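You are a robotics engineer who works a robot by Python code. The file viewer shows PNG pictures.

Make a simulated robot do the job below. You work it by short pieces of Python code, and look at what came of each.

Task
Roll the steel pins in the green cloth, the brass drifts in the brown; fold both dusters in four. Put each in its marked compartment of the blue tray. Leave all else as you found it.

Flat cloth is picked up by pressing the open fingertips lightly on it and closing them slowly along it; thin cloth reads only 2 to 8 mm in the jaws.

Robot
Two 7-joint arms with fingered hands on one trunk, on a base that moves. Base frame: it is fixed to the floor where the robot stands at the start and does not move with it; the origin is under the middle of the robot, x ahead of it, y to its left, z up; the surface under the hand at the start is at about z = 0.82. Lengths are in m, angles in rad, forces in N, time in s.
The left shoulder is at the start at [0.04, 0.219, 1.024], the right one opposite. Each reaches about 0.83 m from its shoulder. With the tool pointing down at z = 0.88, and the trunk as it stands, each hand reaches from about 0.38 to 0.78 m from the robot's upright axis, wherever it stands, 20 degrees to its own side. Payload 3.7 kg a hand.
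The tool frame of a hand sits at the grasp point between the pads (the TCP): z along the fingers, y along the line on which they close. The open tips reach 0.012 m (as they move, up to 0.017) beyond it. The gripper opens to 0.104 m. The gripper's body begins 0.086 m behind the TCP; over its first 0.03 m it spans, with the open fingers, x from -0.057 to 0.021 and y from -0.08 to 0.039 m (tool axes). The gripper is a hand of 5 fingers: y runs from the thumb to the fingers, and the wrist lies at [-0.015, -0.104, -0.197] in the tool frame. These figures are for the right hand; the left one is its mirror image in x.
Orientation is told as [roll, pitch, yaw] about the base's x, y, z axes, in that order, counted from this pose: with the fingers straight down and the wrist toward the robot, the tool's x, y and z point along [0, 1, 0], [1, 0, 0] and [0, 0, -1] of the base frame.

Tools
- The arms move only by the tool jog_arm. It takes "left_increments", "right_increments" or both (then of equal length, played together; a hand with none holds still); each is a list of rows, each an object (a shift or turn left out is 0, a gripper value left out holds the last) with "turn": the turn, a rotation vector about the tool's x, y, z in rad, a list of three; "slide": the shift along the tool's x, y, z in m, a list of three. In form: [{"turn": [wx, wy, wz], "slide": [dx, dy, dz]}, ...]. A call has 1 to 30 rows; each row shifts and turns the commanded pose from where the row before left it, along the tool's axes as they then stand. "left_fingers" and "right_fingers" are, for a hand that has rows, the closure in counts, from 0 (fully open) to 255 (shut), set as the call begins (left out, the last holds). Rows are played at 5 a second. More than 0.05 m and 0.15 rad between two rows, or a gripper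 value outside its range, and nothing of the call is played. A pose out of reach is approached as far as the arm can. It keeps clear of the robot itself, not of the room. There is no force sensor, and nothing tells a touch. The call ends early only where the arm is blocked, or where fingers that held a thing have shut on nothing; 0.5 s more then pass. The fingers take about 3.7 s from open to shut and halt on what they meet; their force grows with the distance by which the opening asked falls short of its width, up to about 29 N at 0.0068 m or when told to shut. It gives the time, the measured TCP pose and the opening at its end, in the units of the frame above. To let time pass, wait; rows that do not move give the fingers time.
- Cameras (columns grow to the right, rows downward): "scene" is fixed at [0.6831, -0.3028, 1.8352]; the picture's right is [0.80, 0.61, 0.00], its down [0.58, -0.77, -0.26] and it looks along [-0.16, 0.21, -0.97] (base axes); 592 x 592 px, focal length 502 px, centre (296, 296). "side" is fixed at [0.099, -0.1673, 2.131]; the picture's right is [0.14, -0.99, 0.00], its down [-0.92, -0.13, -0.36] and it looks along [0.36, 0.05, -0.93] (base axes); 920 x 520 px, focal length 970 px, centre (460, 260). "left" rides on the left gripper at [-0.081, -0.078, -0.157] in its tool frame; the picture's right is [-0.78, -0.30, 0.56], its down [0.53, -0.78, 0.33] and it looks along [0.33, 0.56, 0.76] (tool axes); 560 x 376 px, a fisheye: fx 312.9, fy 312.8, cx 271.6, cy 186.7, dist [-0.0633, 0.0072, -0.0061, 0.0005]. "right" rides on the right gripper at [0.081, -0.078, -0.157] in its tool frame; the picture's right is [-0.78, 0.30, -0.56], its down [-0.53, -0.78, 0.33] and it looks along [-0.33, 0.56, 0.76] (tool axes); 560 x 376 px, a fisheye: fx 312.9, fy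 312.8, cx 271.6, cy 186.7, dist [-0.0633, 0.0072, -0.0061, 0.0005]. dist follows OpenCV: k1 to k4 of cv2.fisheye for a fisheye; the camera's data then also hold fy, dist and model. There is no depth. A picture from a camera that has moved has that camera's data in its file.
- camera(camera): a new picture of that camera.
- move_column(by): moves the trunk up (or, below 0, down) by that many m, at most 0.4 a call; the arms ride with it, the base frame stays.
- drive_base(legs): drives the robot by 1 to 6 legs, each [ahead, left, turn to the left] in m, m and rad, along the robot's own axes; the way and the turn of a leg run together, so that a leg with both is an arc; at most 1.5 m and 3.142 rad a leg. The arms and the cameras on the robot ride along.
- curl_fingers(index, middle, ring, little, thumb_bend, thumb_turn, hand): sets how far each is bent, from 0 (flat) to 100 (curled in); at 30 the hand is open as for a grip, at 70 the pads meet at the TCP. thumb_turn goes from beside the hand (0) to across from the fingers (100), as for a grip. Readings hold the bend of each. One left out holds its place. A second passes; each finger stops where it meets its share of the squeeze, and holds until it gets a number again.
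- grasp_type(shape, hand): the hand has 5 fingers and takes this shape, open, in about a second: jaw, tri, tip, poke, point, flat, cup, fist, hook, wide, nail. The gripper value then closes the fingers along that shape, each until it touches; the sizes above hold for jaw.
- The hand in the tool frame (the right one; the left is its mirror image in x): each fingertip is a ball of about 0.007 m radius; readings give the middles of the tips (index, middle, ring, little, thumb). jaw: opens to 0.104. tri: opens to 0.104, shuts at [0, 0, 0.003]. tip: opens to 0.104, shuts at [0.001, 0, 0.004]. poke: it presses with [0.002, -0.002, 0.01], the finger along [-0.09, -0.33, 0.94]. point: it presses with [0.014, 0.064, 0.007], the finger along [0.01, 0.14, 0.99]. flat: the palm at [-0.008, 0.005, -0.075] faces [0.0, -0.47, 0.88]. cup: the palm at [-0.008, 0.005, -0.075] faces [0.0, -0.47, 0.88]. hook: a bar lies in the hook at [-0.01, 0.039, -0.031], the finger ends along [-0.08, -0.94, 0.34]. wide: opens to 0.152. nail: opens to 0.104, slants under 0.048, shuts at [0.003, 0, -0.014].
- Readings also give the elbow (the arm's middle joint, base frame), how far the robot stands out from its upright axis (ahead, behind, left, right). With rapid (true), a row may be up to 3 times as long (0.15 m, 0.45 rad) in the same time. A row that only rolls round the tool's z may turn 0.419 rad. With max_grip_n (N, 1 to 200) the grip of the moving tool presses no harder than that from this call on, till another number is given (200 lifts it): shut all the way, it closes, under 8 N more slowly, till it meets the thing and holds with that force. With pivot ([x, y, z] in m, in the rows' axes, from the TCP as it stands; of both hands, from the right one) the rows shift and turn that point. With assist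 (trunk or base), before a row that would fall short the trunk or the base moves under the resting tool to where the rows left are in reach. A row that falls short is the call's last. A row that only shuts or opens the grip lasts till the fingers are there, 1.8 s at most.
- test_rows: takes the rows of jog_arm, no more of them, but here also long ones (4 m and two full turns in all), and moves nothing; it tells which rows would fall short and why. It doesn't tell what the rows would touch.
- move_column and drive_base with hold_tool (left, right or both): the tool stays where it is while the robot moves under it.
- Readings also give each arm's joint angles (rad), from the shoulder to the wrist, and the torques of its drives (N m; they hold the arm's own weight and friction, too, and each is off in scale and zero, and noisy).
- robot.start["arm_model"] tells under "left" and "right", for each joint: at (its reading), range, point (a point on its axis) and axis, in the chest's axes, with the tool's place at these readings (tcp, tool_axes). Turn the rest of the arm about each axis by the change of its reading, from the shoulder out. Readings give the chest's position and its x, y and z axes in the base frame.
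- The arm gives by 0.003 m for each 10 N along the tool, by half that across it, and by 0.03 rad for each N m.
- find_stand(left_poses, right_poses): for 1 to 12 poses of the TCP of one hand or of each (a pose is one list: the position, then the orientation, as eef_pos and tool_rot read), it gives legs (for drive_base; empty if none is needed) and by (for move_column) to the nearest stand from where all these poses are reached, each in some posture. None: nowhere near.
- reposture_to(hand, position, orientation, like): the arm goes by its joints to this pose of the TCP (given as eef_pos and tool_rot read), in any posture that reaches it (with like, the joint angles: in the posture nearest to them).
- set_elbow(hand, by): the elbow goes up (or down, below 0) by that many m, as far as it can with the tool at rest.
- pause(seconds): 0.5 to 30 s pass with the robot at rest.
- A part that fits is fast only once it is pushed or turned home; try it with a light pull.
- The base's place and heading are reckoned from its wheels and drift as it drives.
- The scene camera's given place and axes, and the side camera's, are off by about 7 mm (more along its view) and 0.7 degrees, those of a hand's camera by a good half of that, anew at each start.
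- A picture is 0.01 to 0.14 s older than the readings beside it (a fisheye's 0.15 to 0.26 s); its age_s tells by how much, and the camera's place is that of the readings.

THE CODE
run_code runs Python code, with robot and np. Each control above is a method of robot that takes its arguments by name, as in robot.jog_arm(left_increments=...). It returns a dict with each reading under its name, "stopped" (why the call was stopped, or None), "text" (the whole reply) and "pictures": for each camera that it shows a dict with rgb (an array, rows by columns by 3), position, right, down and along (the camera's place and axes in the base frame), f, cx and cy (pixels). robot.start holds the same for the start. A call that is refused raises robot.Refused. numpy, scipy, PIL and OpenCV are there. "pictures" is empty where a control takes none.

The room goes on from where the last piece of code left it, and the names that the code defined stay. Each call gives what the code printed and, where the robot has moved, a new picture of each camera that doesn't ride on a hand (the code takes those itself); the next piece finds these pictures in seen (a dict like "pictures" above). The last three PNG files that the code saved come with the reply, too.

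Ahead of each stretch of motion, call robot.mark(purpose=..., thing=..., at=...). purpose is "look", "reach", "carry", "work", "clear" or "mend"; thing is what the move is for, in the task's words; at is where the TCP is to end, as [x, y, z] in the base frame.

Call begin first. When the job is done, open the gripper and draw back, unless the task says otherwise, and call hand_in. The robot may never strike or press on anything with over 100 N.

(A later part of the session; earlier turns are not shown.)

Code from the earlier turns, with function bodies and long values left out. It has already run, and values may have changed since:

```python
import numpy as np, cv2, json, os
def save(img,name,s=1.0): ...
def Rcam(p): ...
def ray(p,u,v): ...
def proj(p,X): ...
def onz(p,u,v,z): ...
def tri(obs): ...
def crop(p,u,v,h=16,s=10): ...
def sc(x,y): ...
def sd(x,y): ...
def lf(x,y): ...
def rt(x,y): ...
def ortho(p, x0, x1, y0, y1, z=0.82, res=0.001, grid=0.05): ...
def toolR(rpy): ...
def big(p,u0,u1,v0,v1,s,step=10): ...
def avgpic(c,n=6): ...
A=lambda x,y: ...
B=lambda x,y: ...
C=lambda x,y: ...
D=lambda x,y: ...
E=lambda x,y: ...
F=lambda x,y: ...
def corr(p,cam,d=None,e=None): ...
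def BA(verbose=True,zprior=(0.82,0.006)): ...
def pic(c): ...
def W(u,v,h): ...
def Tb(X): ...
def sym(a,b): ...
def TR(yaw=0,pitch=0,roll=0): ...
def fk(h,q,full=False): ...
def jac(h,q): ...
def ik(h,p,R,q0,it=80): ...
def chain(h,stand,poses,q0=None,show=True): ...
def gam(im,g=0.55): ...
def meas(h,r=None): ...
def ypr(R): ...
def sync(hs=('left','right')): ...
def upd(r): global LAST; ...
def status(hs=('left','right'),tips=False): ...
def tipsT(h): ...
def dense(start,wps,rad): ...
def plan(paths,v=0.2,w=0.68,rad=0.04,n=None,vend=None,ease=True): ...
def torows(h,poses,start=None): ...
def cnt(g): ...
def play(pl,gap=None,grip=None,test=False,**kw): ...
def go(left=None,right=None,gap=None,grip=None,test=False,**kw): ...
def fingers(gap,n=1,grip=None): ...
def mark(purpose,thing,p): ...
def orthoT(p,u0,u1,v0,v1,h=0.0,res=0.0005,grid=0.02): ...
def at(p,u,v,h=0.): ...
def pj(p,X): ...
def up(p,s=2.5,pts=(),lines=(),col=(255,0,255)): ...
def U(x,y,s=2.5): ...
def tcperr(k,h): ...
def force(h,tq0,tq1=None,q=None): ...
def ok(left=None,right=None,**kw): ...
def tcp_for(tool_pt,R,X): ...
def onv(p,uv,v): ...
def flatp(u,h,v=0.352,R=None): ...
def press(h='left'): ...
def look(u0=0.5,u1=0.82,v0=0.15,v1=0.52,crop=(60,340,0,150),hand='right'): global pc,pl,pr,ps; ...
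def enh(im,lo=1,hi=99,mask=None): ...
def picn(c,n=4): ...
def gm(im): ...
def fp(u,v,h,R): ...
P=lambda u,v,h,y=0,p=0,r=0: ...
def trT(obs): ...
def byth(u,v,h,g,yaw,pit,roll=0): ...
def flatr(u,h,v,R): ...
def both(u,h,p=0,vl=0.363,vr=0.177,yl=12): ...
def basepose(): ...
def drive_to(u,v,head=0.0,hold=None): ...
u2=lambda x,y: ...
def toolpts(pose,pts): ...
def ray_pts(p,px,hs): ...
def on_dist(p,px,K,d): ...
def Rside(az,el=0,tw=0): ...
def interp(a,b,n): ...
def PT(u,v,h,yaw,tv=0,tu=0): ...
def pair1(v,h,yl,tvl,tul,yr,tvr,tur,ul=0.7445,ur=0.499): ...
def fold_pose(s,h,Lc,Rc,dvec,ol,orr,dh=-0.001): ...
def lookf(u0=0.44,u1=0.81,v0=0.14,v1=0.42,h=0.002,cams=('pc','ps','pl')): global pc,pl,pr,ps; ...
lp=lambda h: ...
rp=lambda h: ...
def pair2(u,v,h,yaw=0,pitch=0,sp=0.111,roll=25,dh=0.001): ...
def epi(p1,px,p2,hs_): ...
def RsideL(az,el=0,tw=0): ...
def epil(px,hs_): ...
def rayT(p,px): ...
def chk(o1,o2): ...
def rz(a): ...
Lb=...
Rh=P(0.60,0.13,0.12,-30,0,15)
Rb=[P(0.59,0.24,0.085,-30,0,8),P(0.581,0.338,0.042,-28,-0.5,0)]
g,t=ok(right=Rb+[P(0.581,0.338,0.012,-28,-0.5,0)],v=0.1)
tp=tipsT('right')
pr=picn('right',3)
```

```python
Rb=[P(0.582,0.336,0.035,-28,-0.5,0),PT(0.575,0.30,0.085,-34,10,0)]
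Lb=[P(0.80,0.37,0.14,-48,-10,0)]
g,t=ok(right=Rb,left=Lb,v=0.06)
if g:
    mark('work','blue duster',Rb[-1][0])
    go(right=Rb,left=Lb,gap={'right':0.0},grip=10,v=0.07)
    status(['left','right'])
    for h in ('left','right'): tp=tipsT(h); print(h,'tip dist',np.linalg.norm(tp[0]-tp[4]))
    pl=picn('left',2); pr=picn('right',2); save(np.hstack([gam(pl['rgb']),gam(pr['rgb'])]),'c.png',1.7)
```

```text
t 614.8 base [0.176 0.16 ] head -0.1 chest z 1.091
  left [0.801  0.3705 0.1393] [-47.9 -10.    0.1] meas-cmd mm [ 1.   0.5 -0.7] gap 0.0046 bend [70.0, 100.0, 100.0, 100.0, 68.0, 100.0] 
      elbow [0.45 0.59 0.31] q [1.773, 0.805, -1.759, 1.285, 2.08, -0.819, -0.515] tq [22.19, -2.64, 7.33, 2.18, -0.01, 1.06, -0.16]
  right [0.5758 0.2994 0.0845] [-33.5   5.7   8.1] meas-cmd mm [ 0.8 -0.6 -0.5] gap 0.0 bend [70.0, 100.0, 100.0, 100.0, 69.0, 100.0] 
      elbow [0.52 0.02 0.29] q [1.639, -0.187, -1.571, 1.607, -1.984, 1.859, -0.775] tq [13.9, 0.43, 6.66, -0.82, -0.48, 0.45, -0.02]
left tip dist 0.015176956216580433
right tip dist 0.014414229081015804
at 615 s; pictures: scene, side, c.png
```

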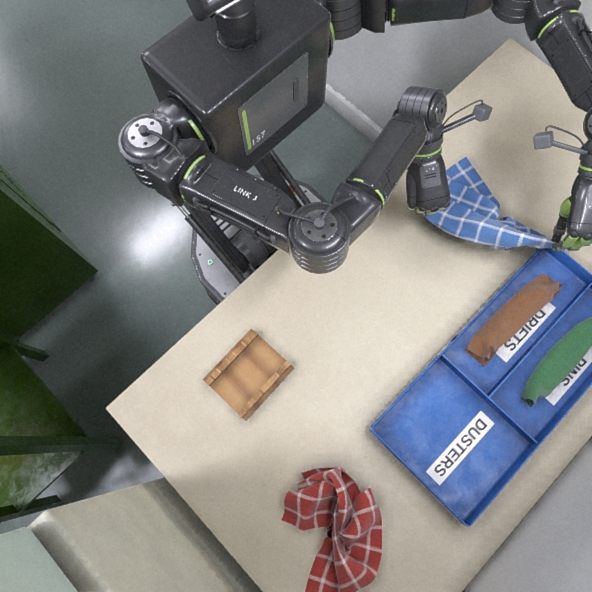

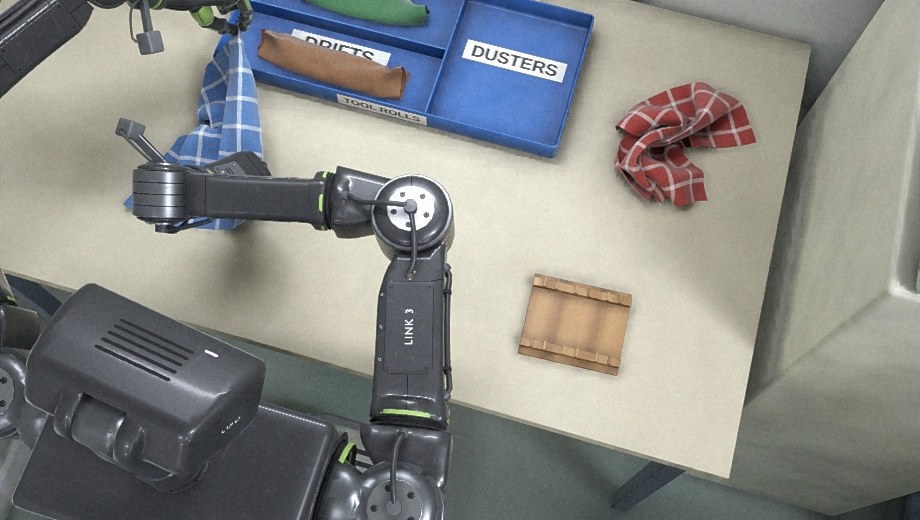

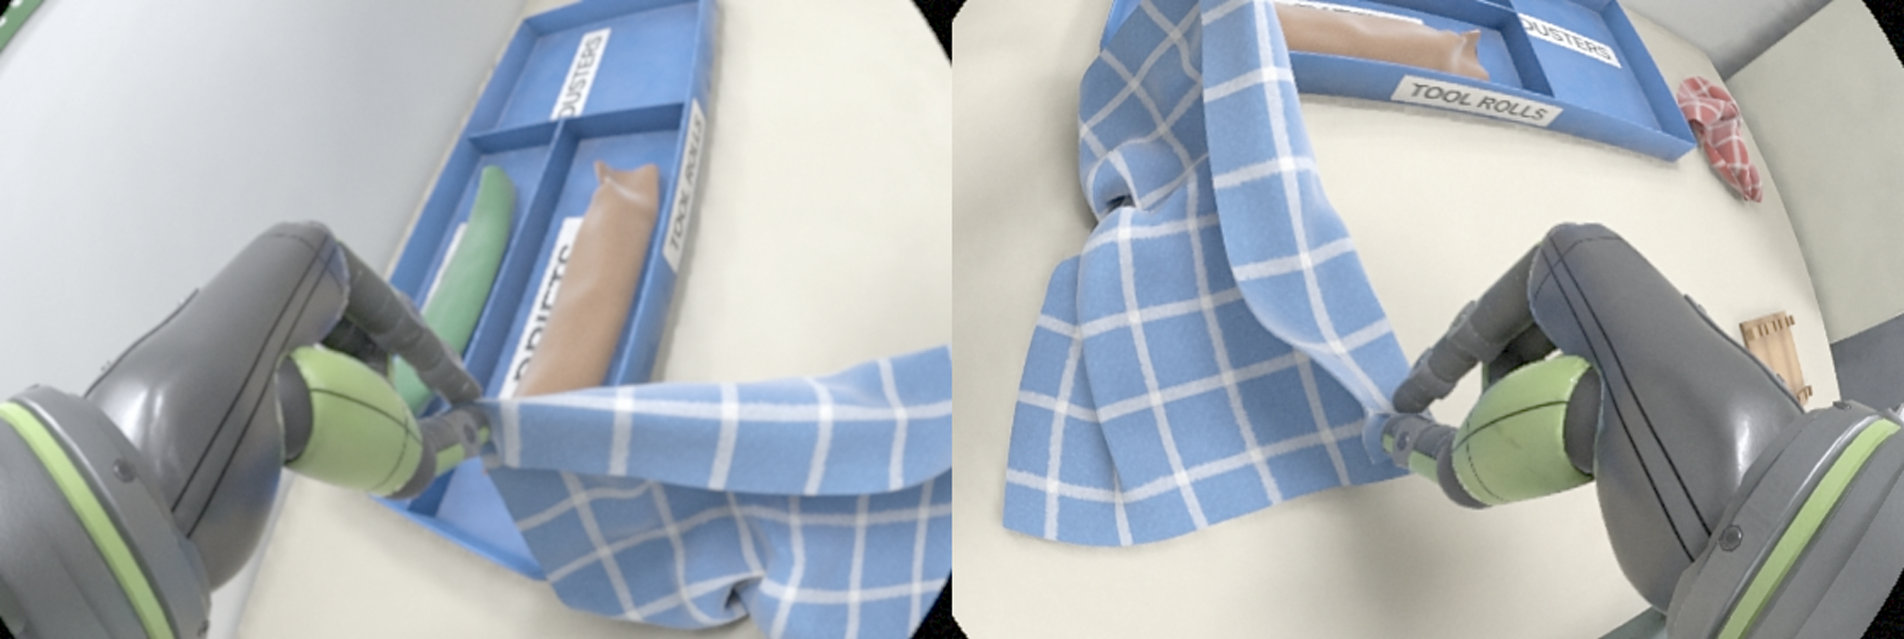

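```python
UL,UR=0.748,0.503
def hl(v,h,du=0): return PT(UL+du,v,h,-74,0,0)
def hr(v,h,du=0,tv=20): return PT(UR+du,v,h,-44,tv,0)
Lb=[PT(0.775,0.31,0.23,-62,0,5),hl(0.26,0.305)]
Rb=[PT(0.535,0.275,0.21,-40,16,0),hr(0.26,0.31)]
lay=[(0.25,0.277),(0.19,0.237),(0.12,0.172),(0.06,0.11),(0.11,0.13),(0.18,0.09),(0.24,0.02)]
g,t=ok(left=Lb+[hl(*x) for x in lay],right=Rb+[hr(*x) for x in lay],v=0.12)
if g:
    mark('work','blue duster',Lb[-1][0])
    go(right=Rb,left=Lb,v=0.10)
    robot.pause(seconds=1.5); sync()
    status(['left','right'])
    for h in ('left','right'): tp=tipsT(h); print(h,'tip dist',np.linalg.norm(tp[0]-tp[4]))
    pl=picn('left',2); pr=picn('right',2); save(np.hstack([gam(pl['rgb']),gam(pr['rgb'])]),'c.png',1.7)
```

```text
t 618.1 base [0.176 0.16 ] head -0.1 chest z 1.092
  left [0.7494 0.2601 0.3045] [-73.7   0.    0. ] meas-cmd mm [0. 0. 0.] gap 0.0046 bend [70.0, 100.0, 100.0, 100.0, 68.0, 100.0] 
      elbow [0.49 0.49 0.4 ] q [2.016, 0.41, -1.625, 0.915, 2.251, -1.424, -0.707] tq [22.92, -2.54, 5.71, 1.08, 0.09, 0.68, -0.08]
  right [0.5043 0.2598 0.31  ] [-42.   13.6  14.7] meas-cmd mm [0. 0. 0.] gap 0.0 bend [70.0, 100.0, 100.0, 100.0, 69.0, 100.0] 
      elbow [ 0.44 -0.04  0.5 ] q [2.377, 0.012, -1.487, 1.662, -1.203, 1.74, -0.648] tq [10.02, 4.66, 4.68, -4.04, -0.55, 0.16, 0.01]
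left tip dist 0.01517695621658041
right tip dist 0.014414229081015733
at 620 s; pictures: scene, side, c.png
```

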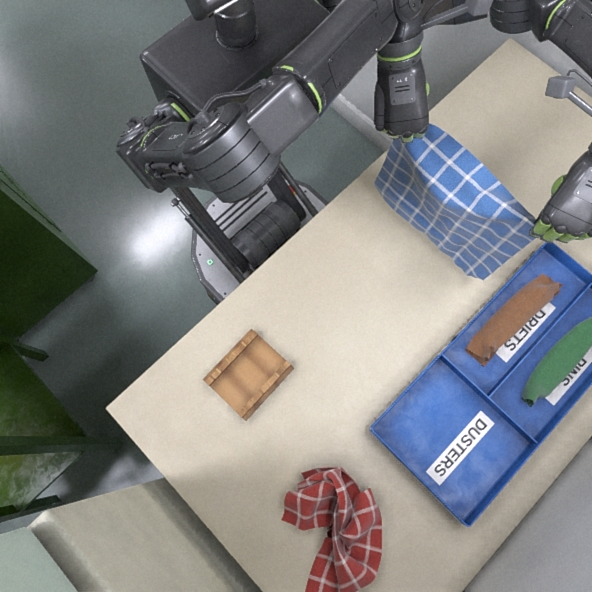

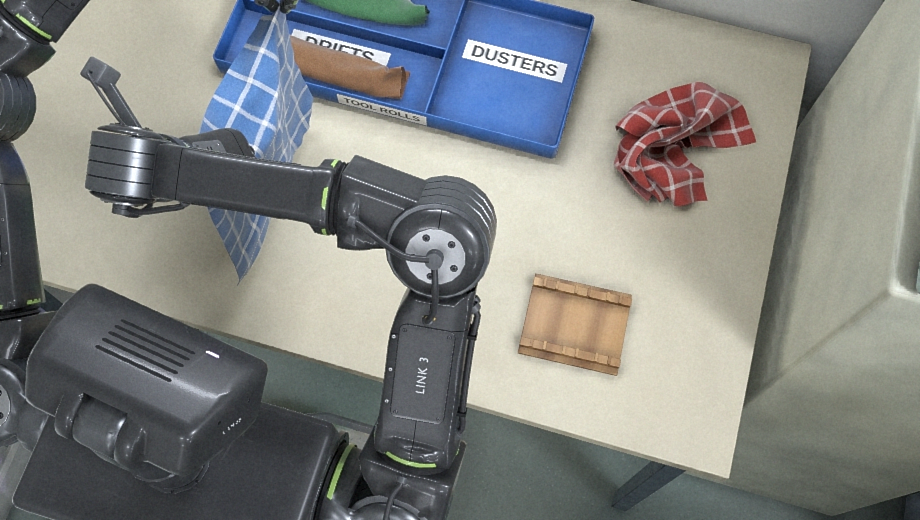

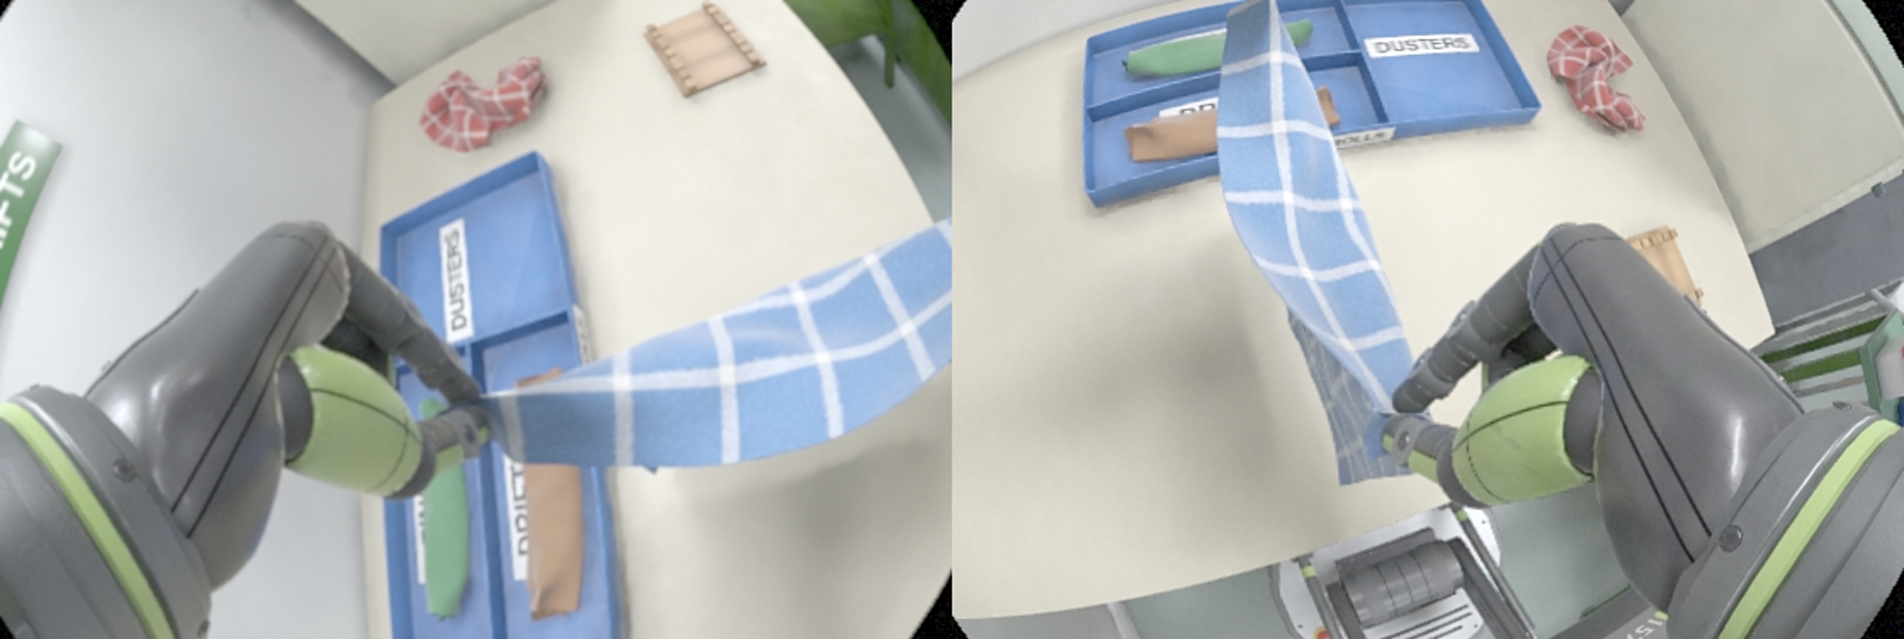

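```python
pc=picn('scene',3); ps=picn('side',3); pl=picn('left',2); pr=picn('right',2)
save(gam(big(pc,360,550,110,300,5,10)),'a.png'); save(gam(big(ps,180,340,0,300,3.5,20)),'b.png')
chk((pc,(375,181)),(ps,(239,280))); chk((pc,(481,278)),(ps,(313,102)))
```

```text
[0.4618 0.2557 0.0779] res [-0.8  0.7] [-1.4 -0.8]
[0.7499 0.2522 0.0723] res [-0.5  0.5] [-0.9 -0.4]
at 620 s; pictures: a.png, b.png
```

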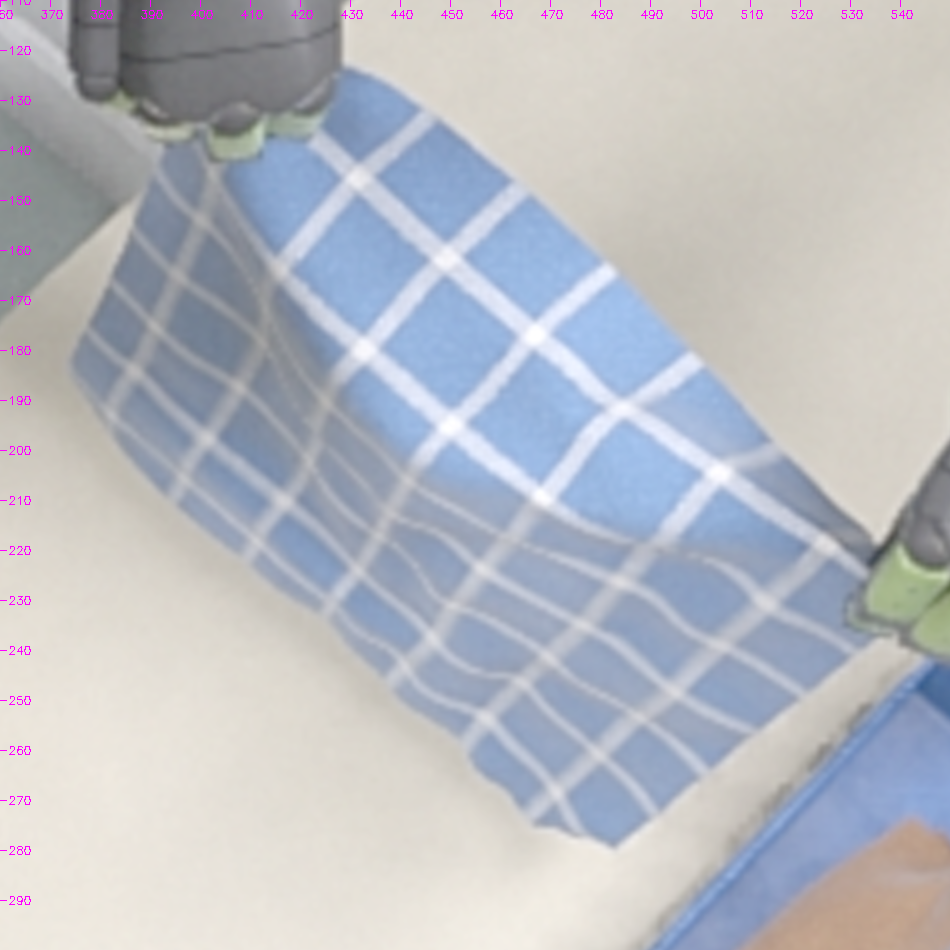

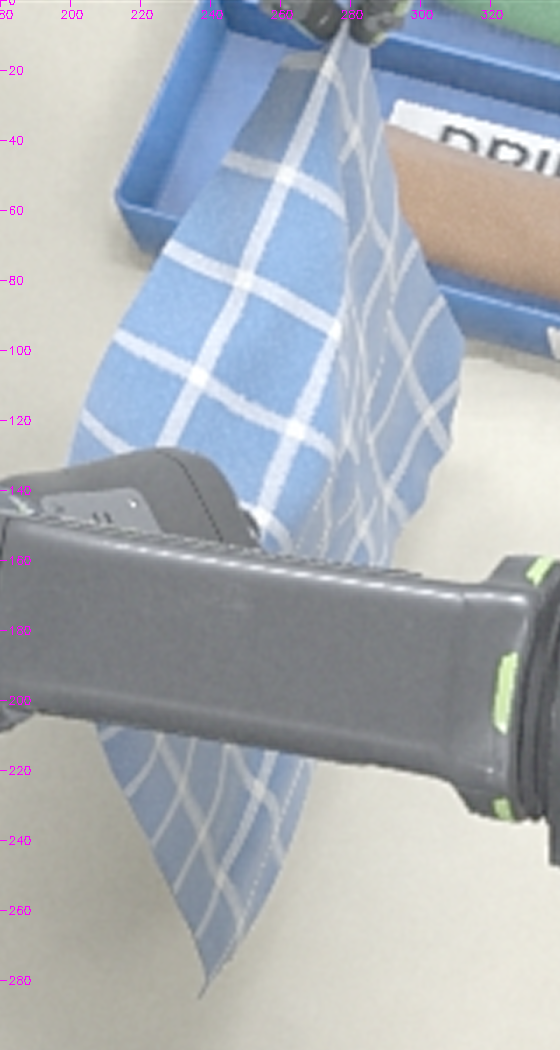

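```python
lay=[(0.255,0.275),(0.235,0.252),(0.175,0.212),(0.11,0.152),(0.06,0.10)]
Lb=[hl(v,h) for v,h in lay]; Rb=[hr(v,h+0.004,-0.002) for v,h in lay]
g,t=ok(left=Lb,right=Rb,v=0.1)
if g:
    go(left=Lb,right=Rb,v=0.10)
    status(['left','right'])
    pc=picn('scene',3); ps=picn('side',3); pl=picn('left',3); pr=picn('right',3)
    save(np.hstack([orthoT(p,0.42,0.80,0.0,0.32,h=0.001,res=0.0004) for p in (pc,ps)]),'a.png')
    save(np.hstack([orthoT(p,0.42,0.80,0.0,0.32,h=0.001,res=0.0004) for p in (pl,pr)]),'b.png')
```

```text
t 624.0 base [0.176 0.16 ] head -0.1 chest z 1.091
  left [0.7477 0.0603 0.0986] [-73.7   0.1  -0.1] meas-cmd mm [-0.3  0.3 -1.4] gap 0.0046 bend [70.0, 100.0, 100.0, 100.0, 68.0, 100.0] 
      elbow [0.53 0.38 0.31] q [1.709, 0.07, -1.749, 0.981, 2.072, -0.923, -0.501] tq [24.37, -0.32, 6.64, 1.69, -0.06, 0.82, -0.15]
  right [0.4988 0.0593 0.1036] [-42.5  13.7  14.5] meas-cmd mm [-2.2 -0.7 -0.4] gap 0.0 bend [70.0, 100.0, 100.0, 100.0, 69.0, 100.0] 
      elbow [ 0.46 -0.22  0.4 ] q [2.096, 0.604, -1.876, 2.515, -1.707, 1.485, -0.403] tq [10.59, -1.37, 4.89, -1.73, -0.4, 0.34, 0.0]
at 624 s; pictures: scene, side, a.png, b.png
```

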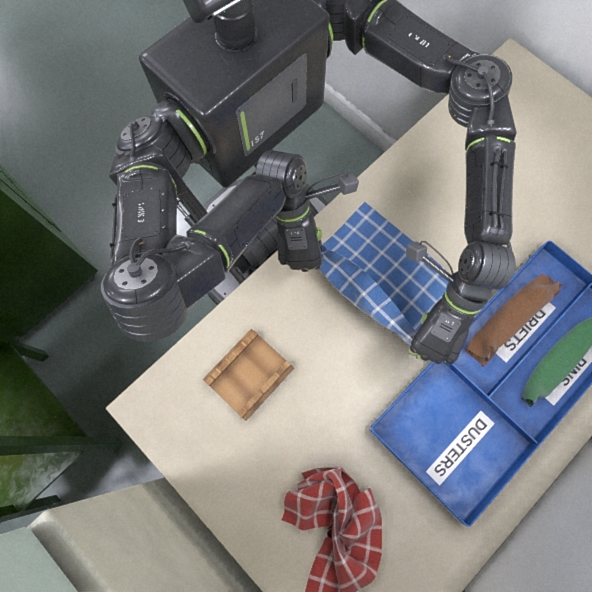

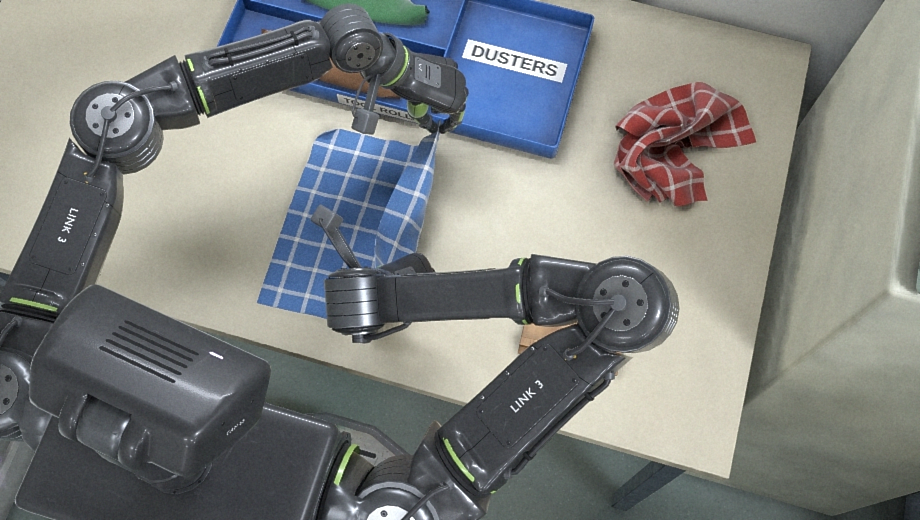

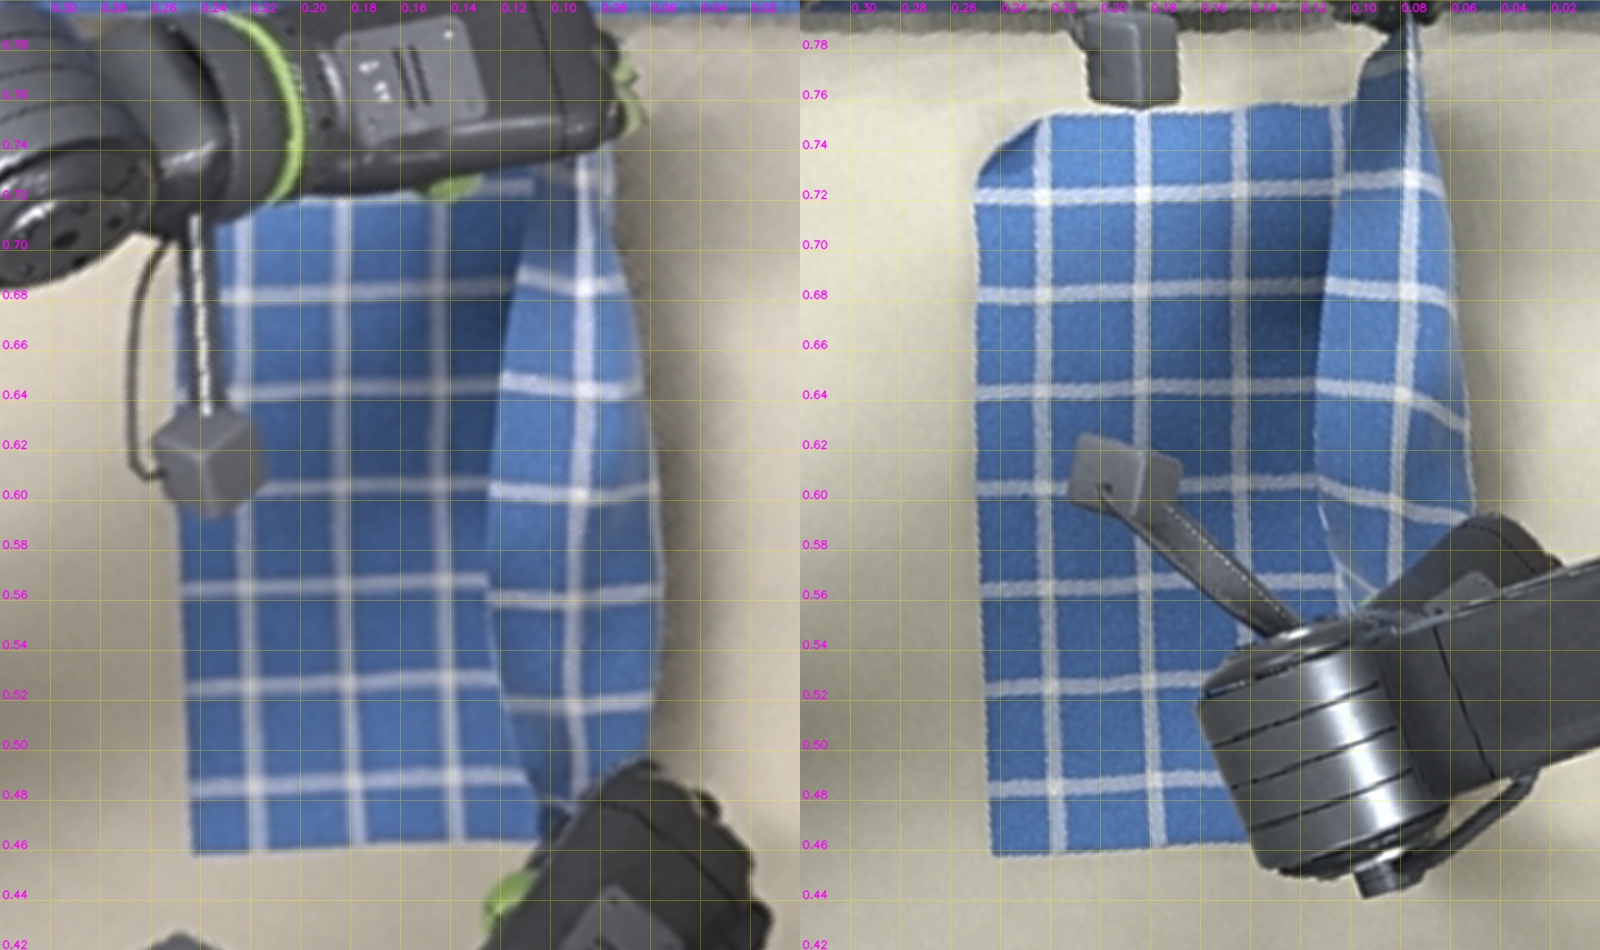

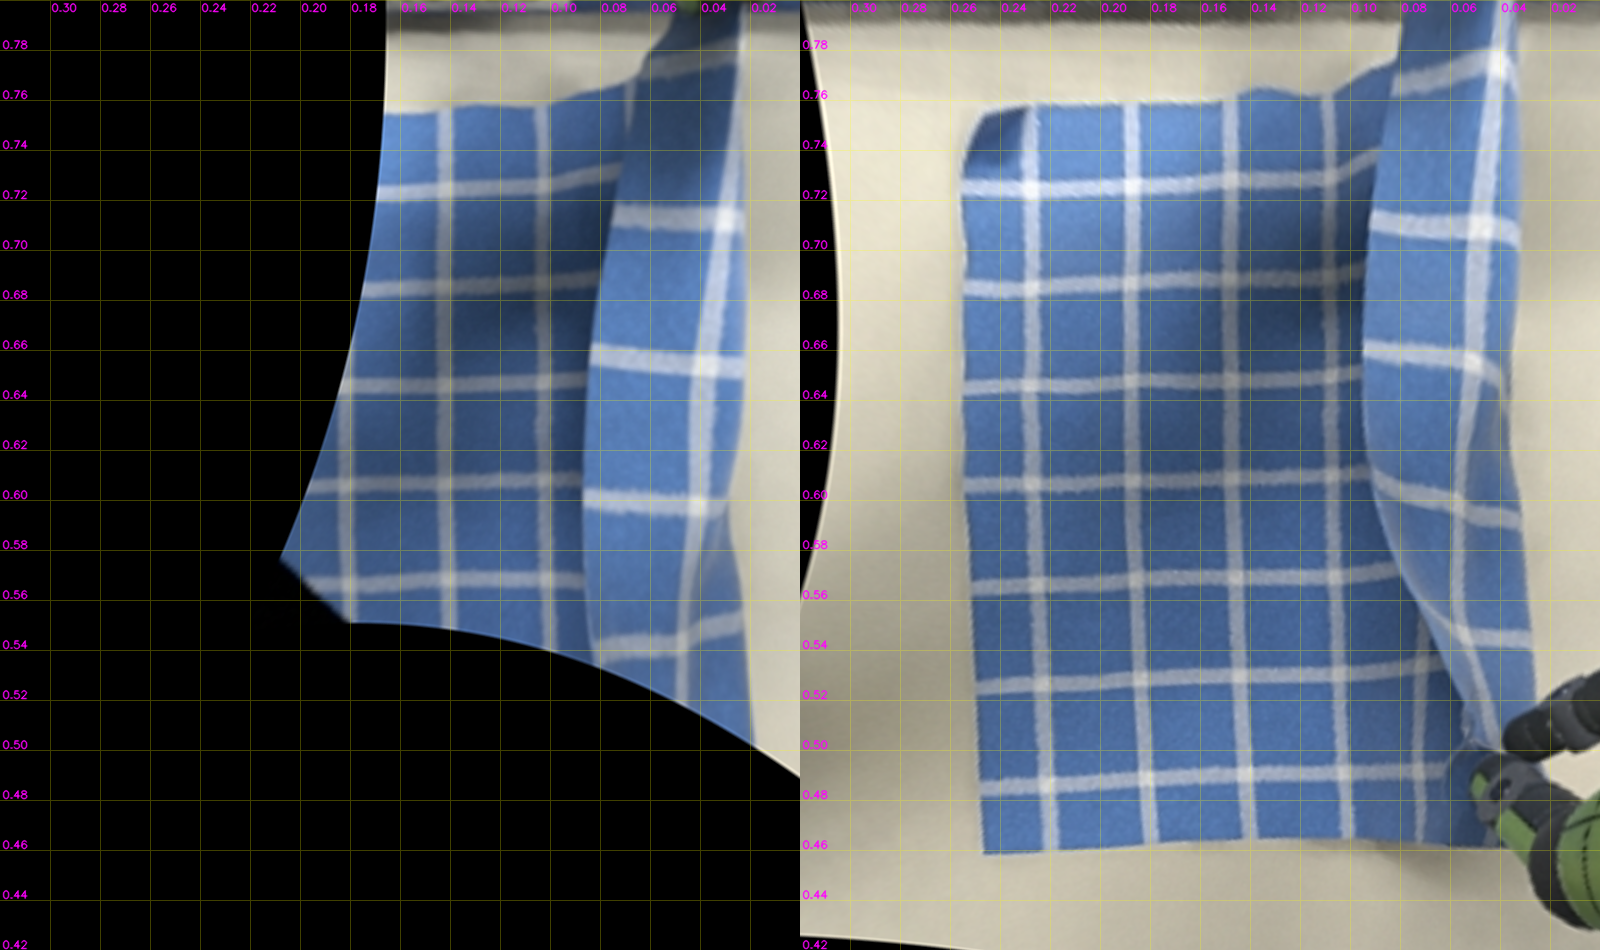

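```python
ret=[(0.085,0.108),(0.125,0.098),(0.165,0.072),(0.187,0.048)]
Lb=[hl(v,h,0.001) for v,h in ret]; Rb=[hr(v+0.002,h+0.004,-0.005,tv=20-3*k) for k,(v,h) in enumerate(ret)]
g,t=ok(left=Lb,right=Rb,v=0.07)
if g:
    go(left=Lb,right=Rb,v=0.07)
    status(['left','right'])
    pc=picn('scene',3); ps=picn('side',3); pl=picn('left',3); pr=picn('right',3)
    save(np.hstack([orthoT(p,0.42,0.80,0.04,0.32,h=0.003,res=0.0004) for p in (pc,ps)]),'a.png')
    save(np.hstack([orthoT(p,0.42,0.80,0.04,0.32,h=0.003,res=0.0004) for p in (pl,pr)]),'b.png')
    save(np.hstack([gam(pl['rgb']),gam(pr['rgb'])]),'c.png',1.7)
```

```text
t 627.3 base [0.176 0.16 ] head -0.1 chest z 1.091
  left [0.7487 0.1873 0.0473] [-73.7   0.   -0.1] meas-cmd mm [-0.3  0.3 -0.7] gap 0.0046 bend [70.0, 100.0, 100.0, 100.0, 68.0, 100.0] 
      elbow [0.52 0.49 0.29] q [1.634, 0.405, -1.77, 1.22, 2.061, -0.874, -0.648] tq [23.17, -1.69, 7.47, 1.77, -0.05, 0.82, -0.09]
  right [0.4964 0.1892 0.0516] [-43.8   7.6   8.1] meas-cmd mm [-1.6  0.2 -0.4] gap 0.0 bend [70.0, 100.0, 100.0, 100.0, 69.0, 100.0] 
      elbow [ 0.51 -0.03  0.38] q [1.948, -0.026, -1.873, 2.126, -1.658, 1.583, -0.208] tq [12.66, 2.91, 5.22, -1.3, -0.29, 0.49, 0.01]
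at 627 s; pictures: scene, side, a.png, b.png, c.png
```

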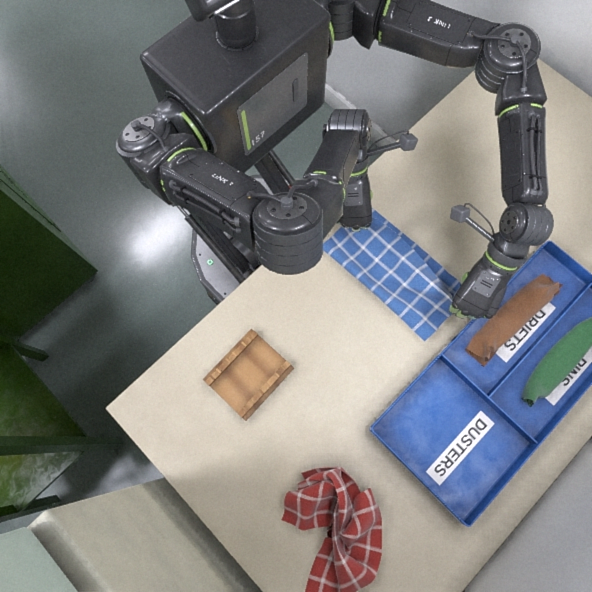

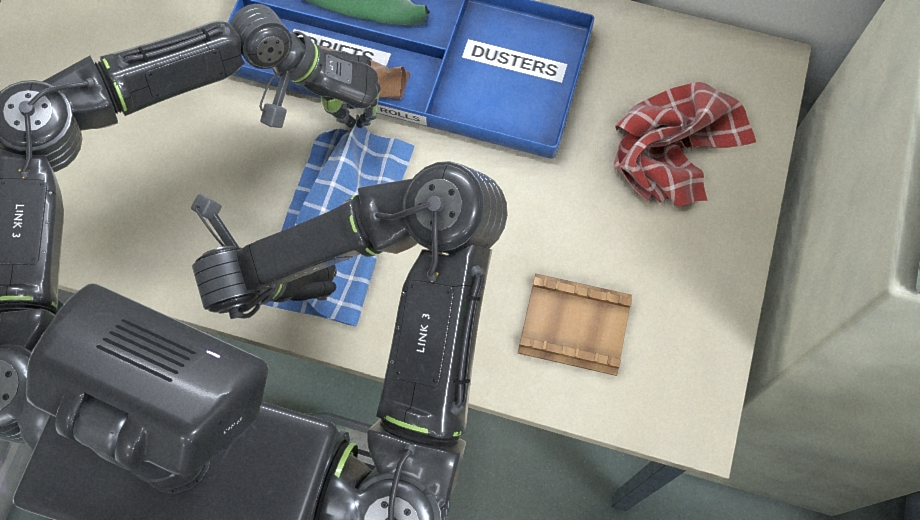

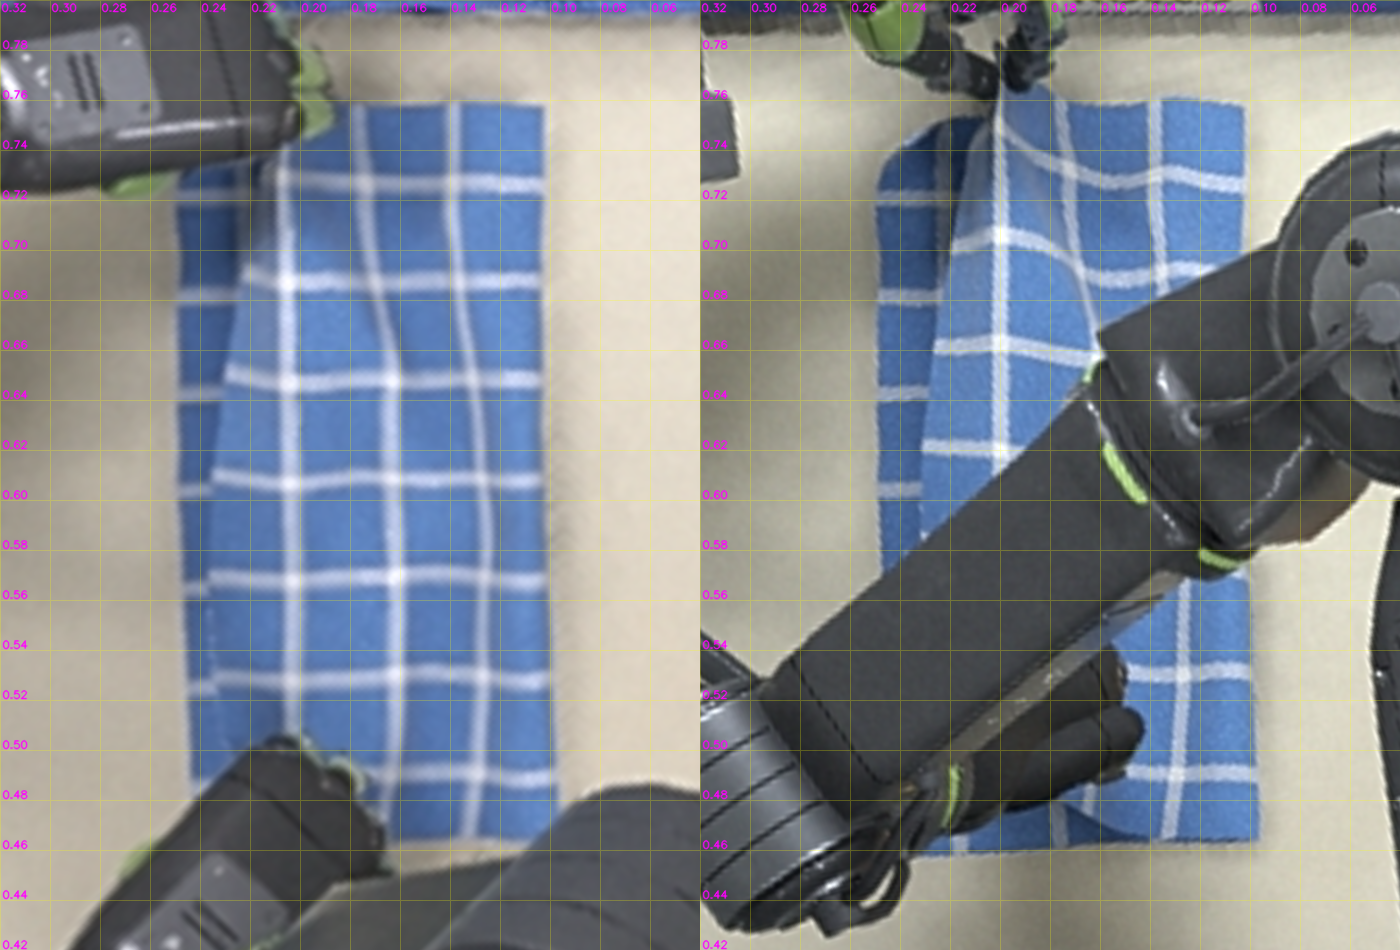

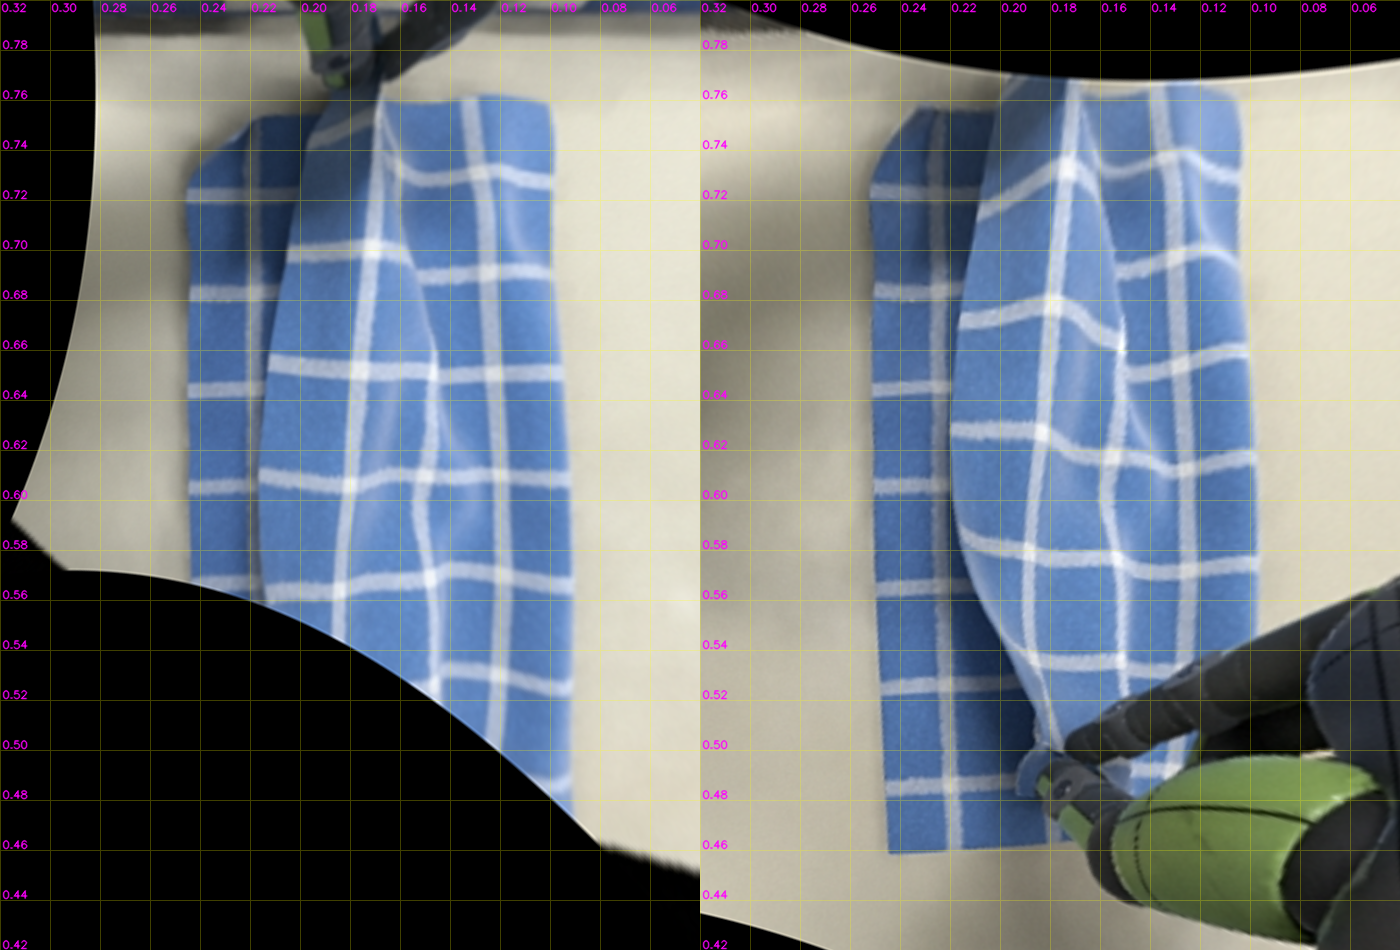

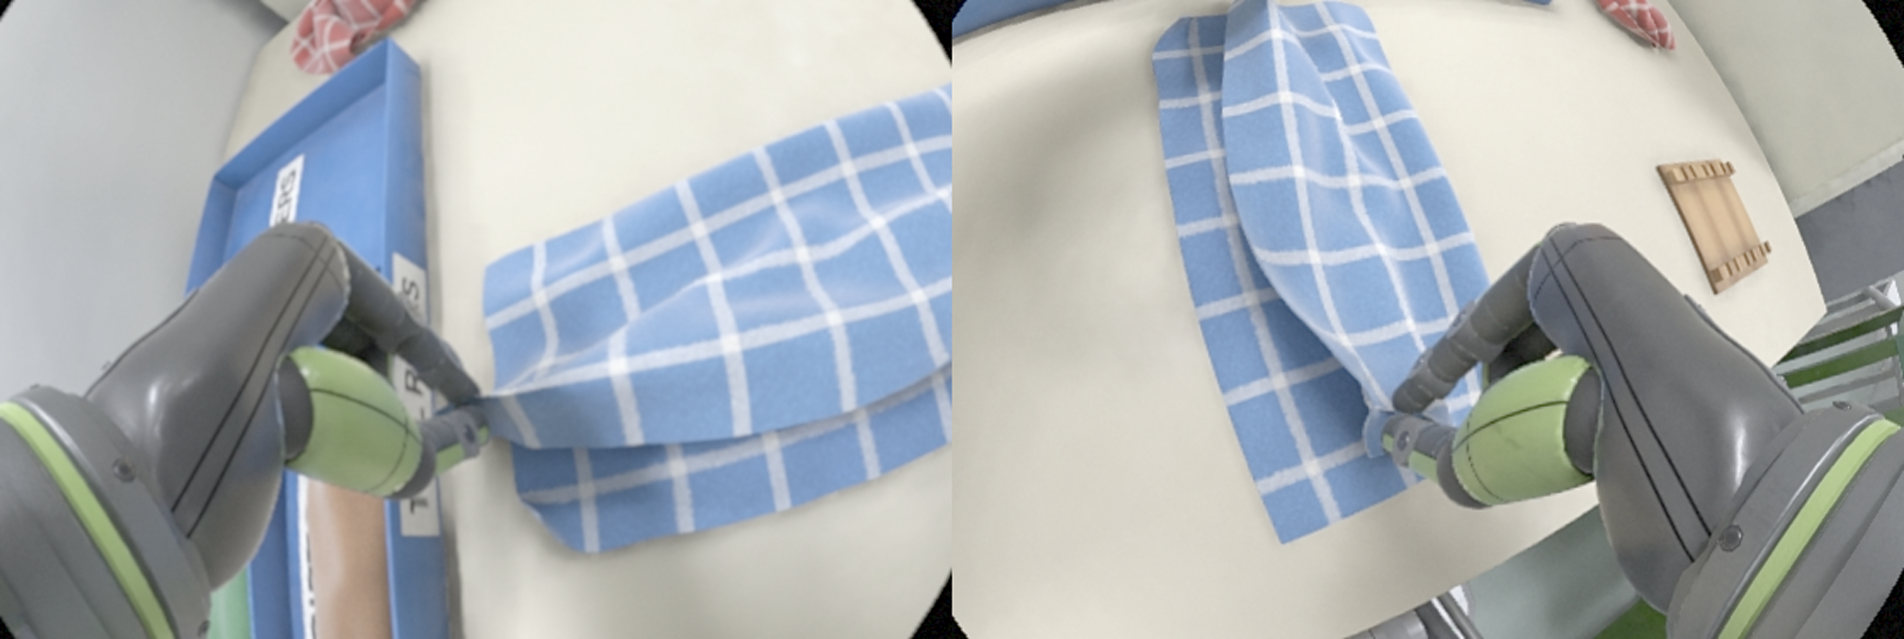

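```python
Lb=[hl(0.19,0.021,0.0)]; Rb=[hr(0.192,0.025,-0.005,tv=5)]
go(left=Lb,right=Rb,v=0.05)
mark('clear','blue duster',(0.748,0.2,0.08))
fingers({'left':0.028,'right':0.028},n=4)
go(left=[hl(0.197,0.035),PT(0.735,0.215,0.085,-55,0,0)],right=[hr(0.198,0.04,-0.009,tv=5),PT(0.505,0.175,0.09,-32,8,0)],v=0.09)
status(['left','right'])
pc=picn('scene',3); ps=picn('side',3); pl=picn('left',3); pr=picn('right',3)
save(np.hstack([orthoT(p,0.42,0.80,0.04,0.32,h=0.003,res=0.0004) for p in (pc,ps)]),'a.png')
save(np.hstack([orthoT(p,0.42,0.80,0.04,0.32,h=0.003,res=0.0004) for p in (pl,pr)]),'b.png')
```

```text
t 631.5 base [0.176 0.16 ] head -0.1 chest z 1.091
  left [0.7348 0.2154 0.0845] [-55.1  -0.1   0.1] meas-cmd mm [-0.2  0.4 -0.5] gap 0.0283 bend [58.0, 93.0, 95.0, 96.0, 59.0, 100.0] 
      elbow [0.49 0.52 0.34] q [1.848, 0.525, -1.955, 1.503, 1.887, -0.707, -0.093] tq [21.68, -1.89, 8.03, 1.05, -0.32, 0.85, -0.19]
  right [0.5028 0.1745 0.09  ] [-31.9   4.1   6.8] meas-cmd mm [-2.2 -0.5  0. ] gap 0.03 bend [59.0, 93.0, 95.0, 96.0, 58.0, 100.0] 
      elbow [ 0.52 -0.07  0.38] q [1.922, 0.087, -1.74, 2.204, -1.73, 1.717, -0.456] tq [12.06, 1.24, 5.41, -1.78, -0.36, 0.62, 0.03]
at 631 s; pictures: scene, side, a.png, b.png
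```

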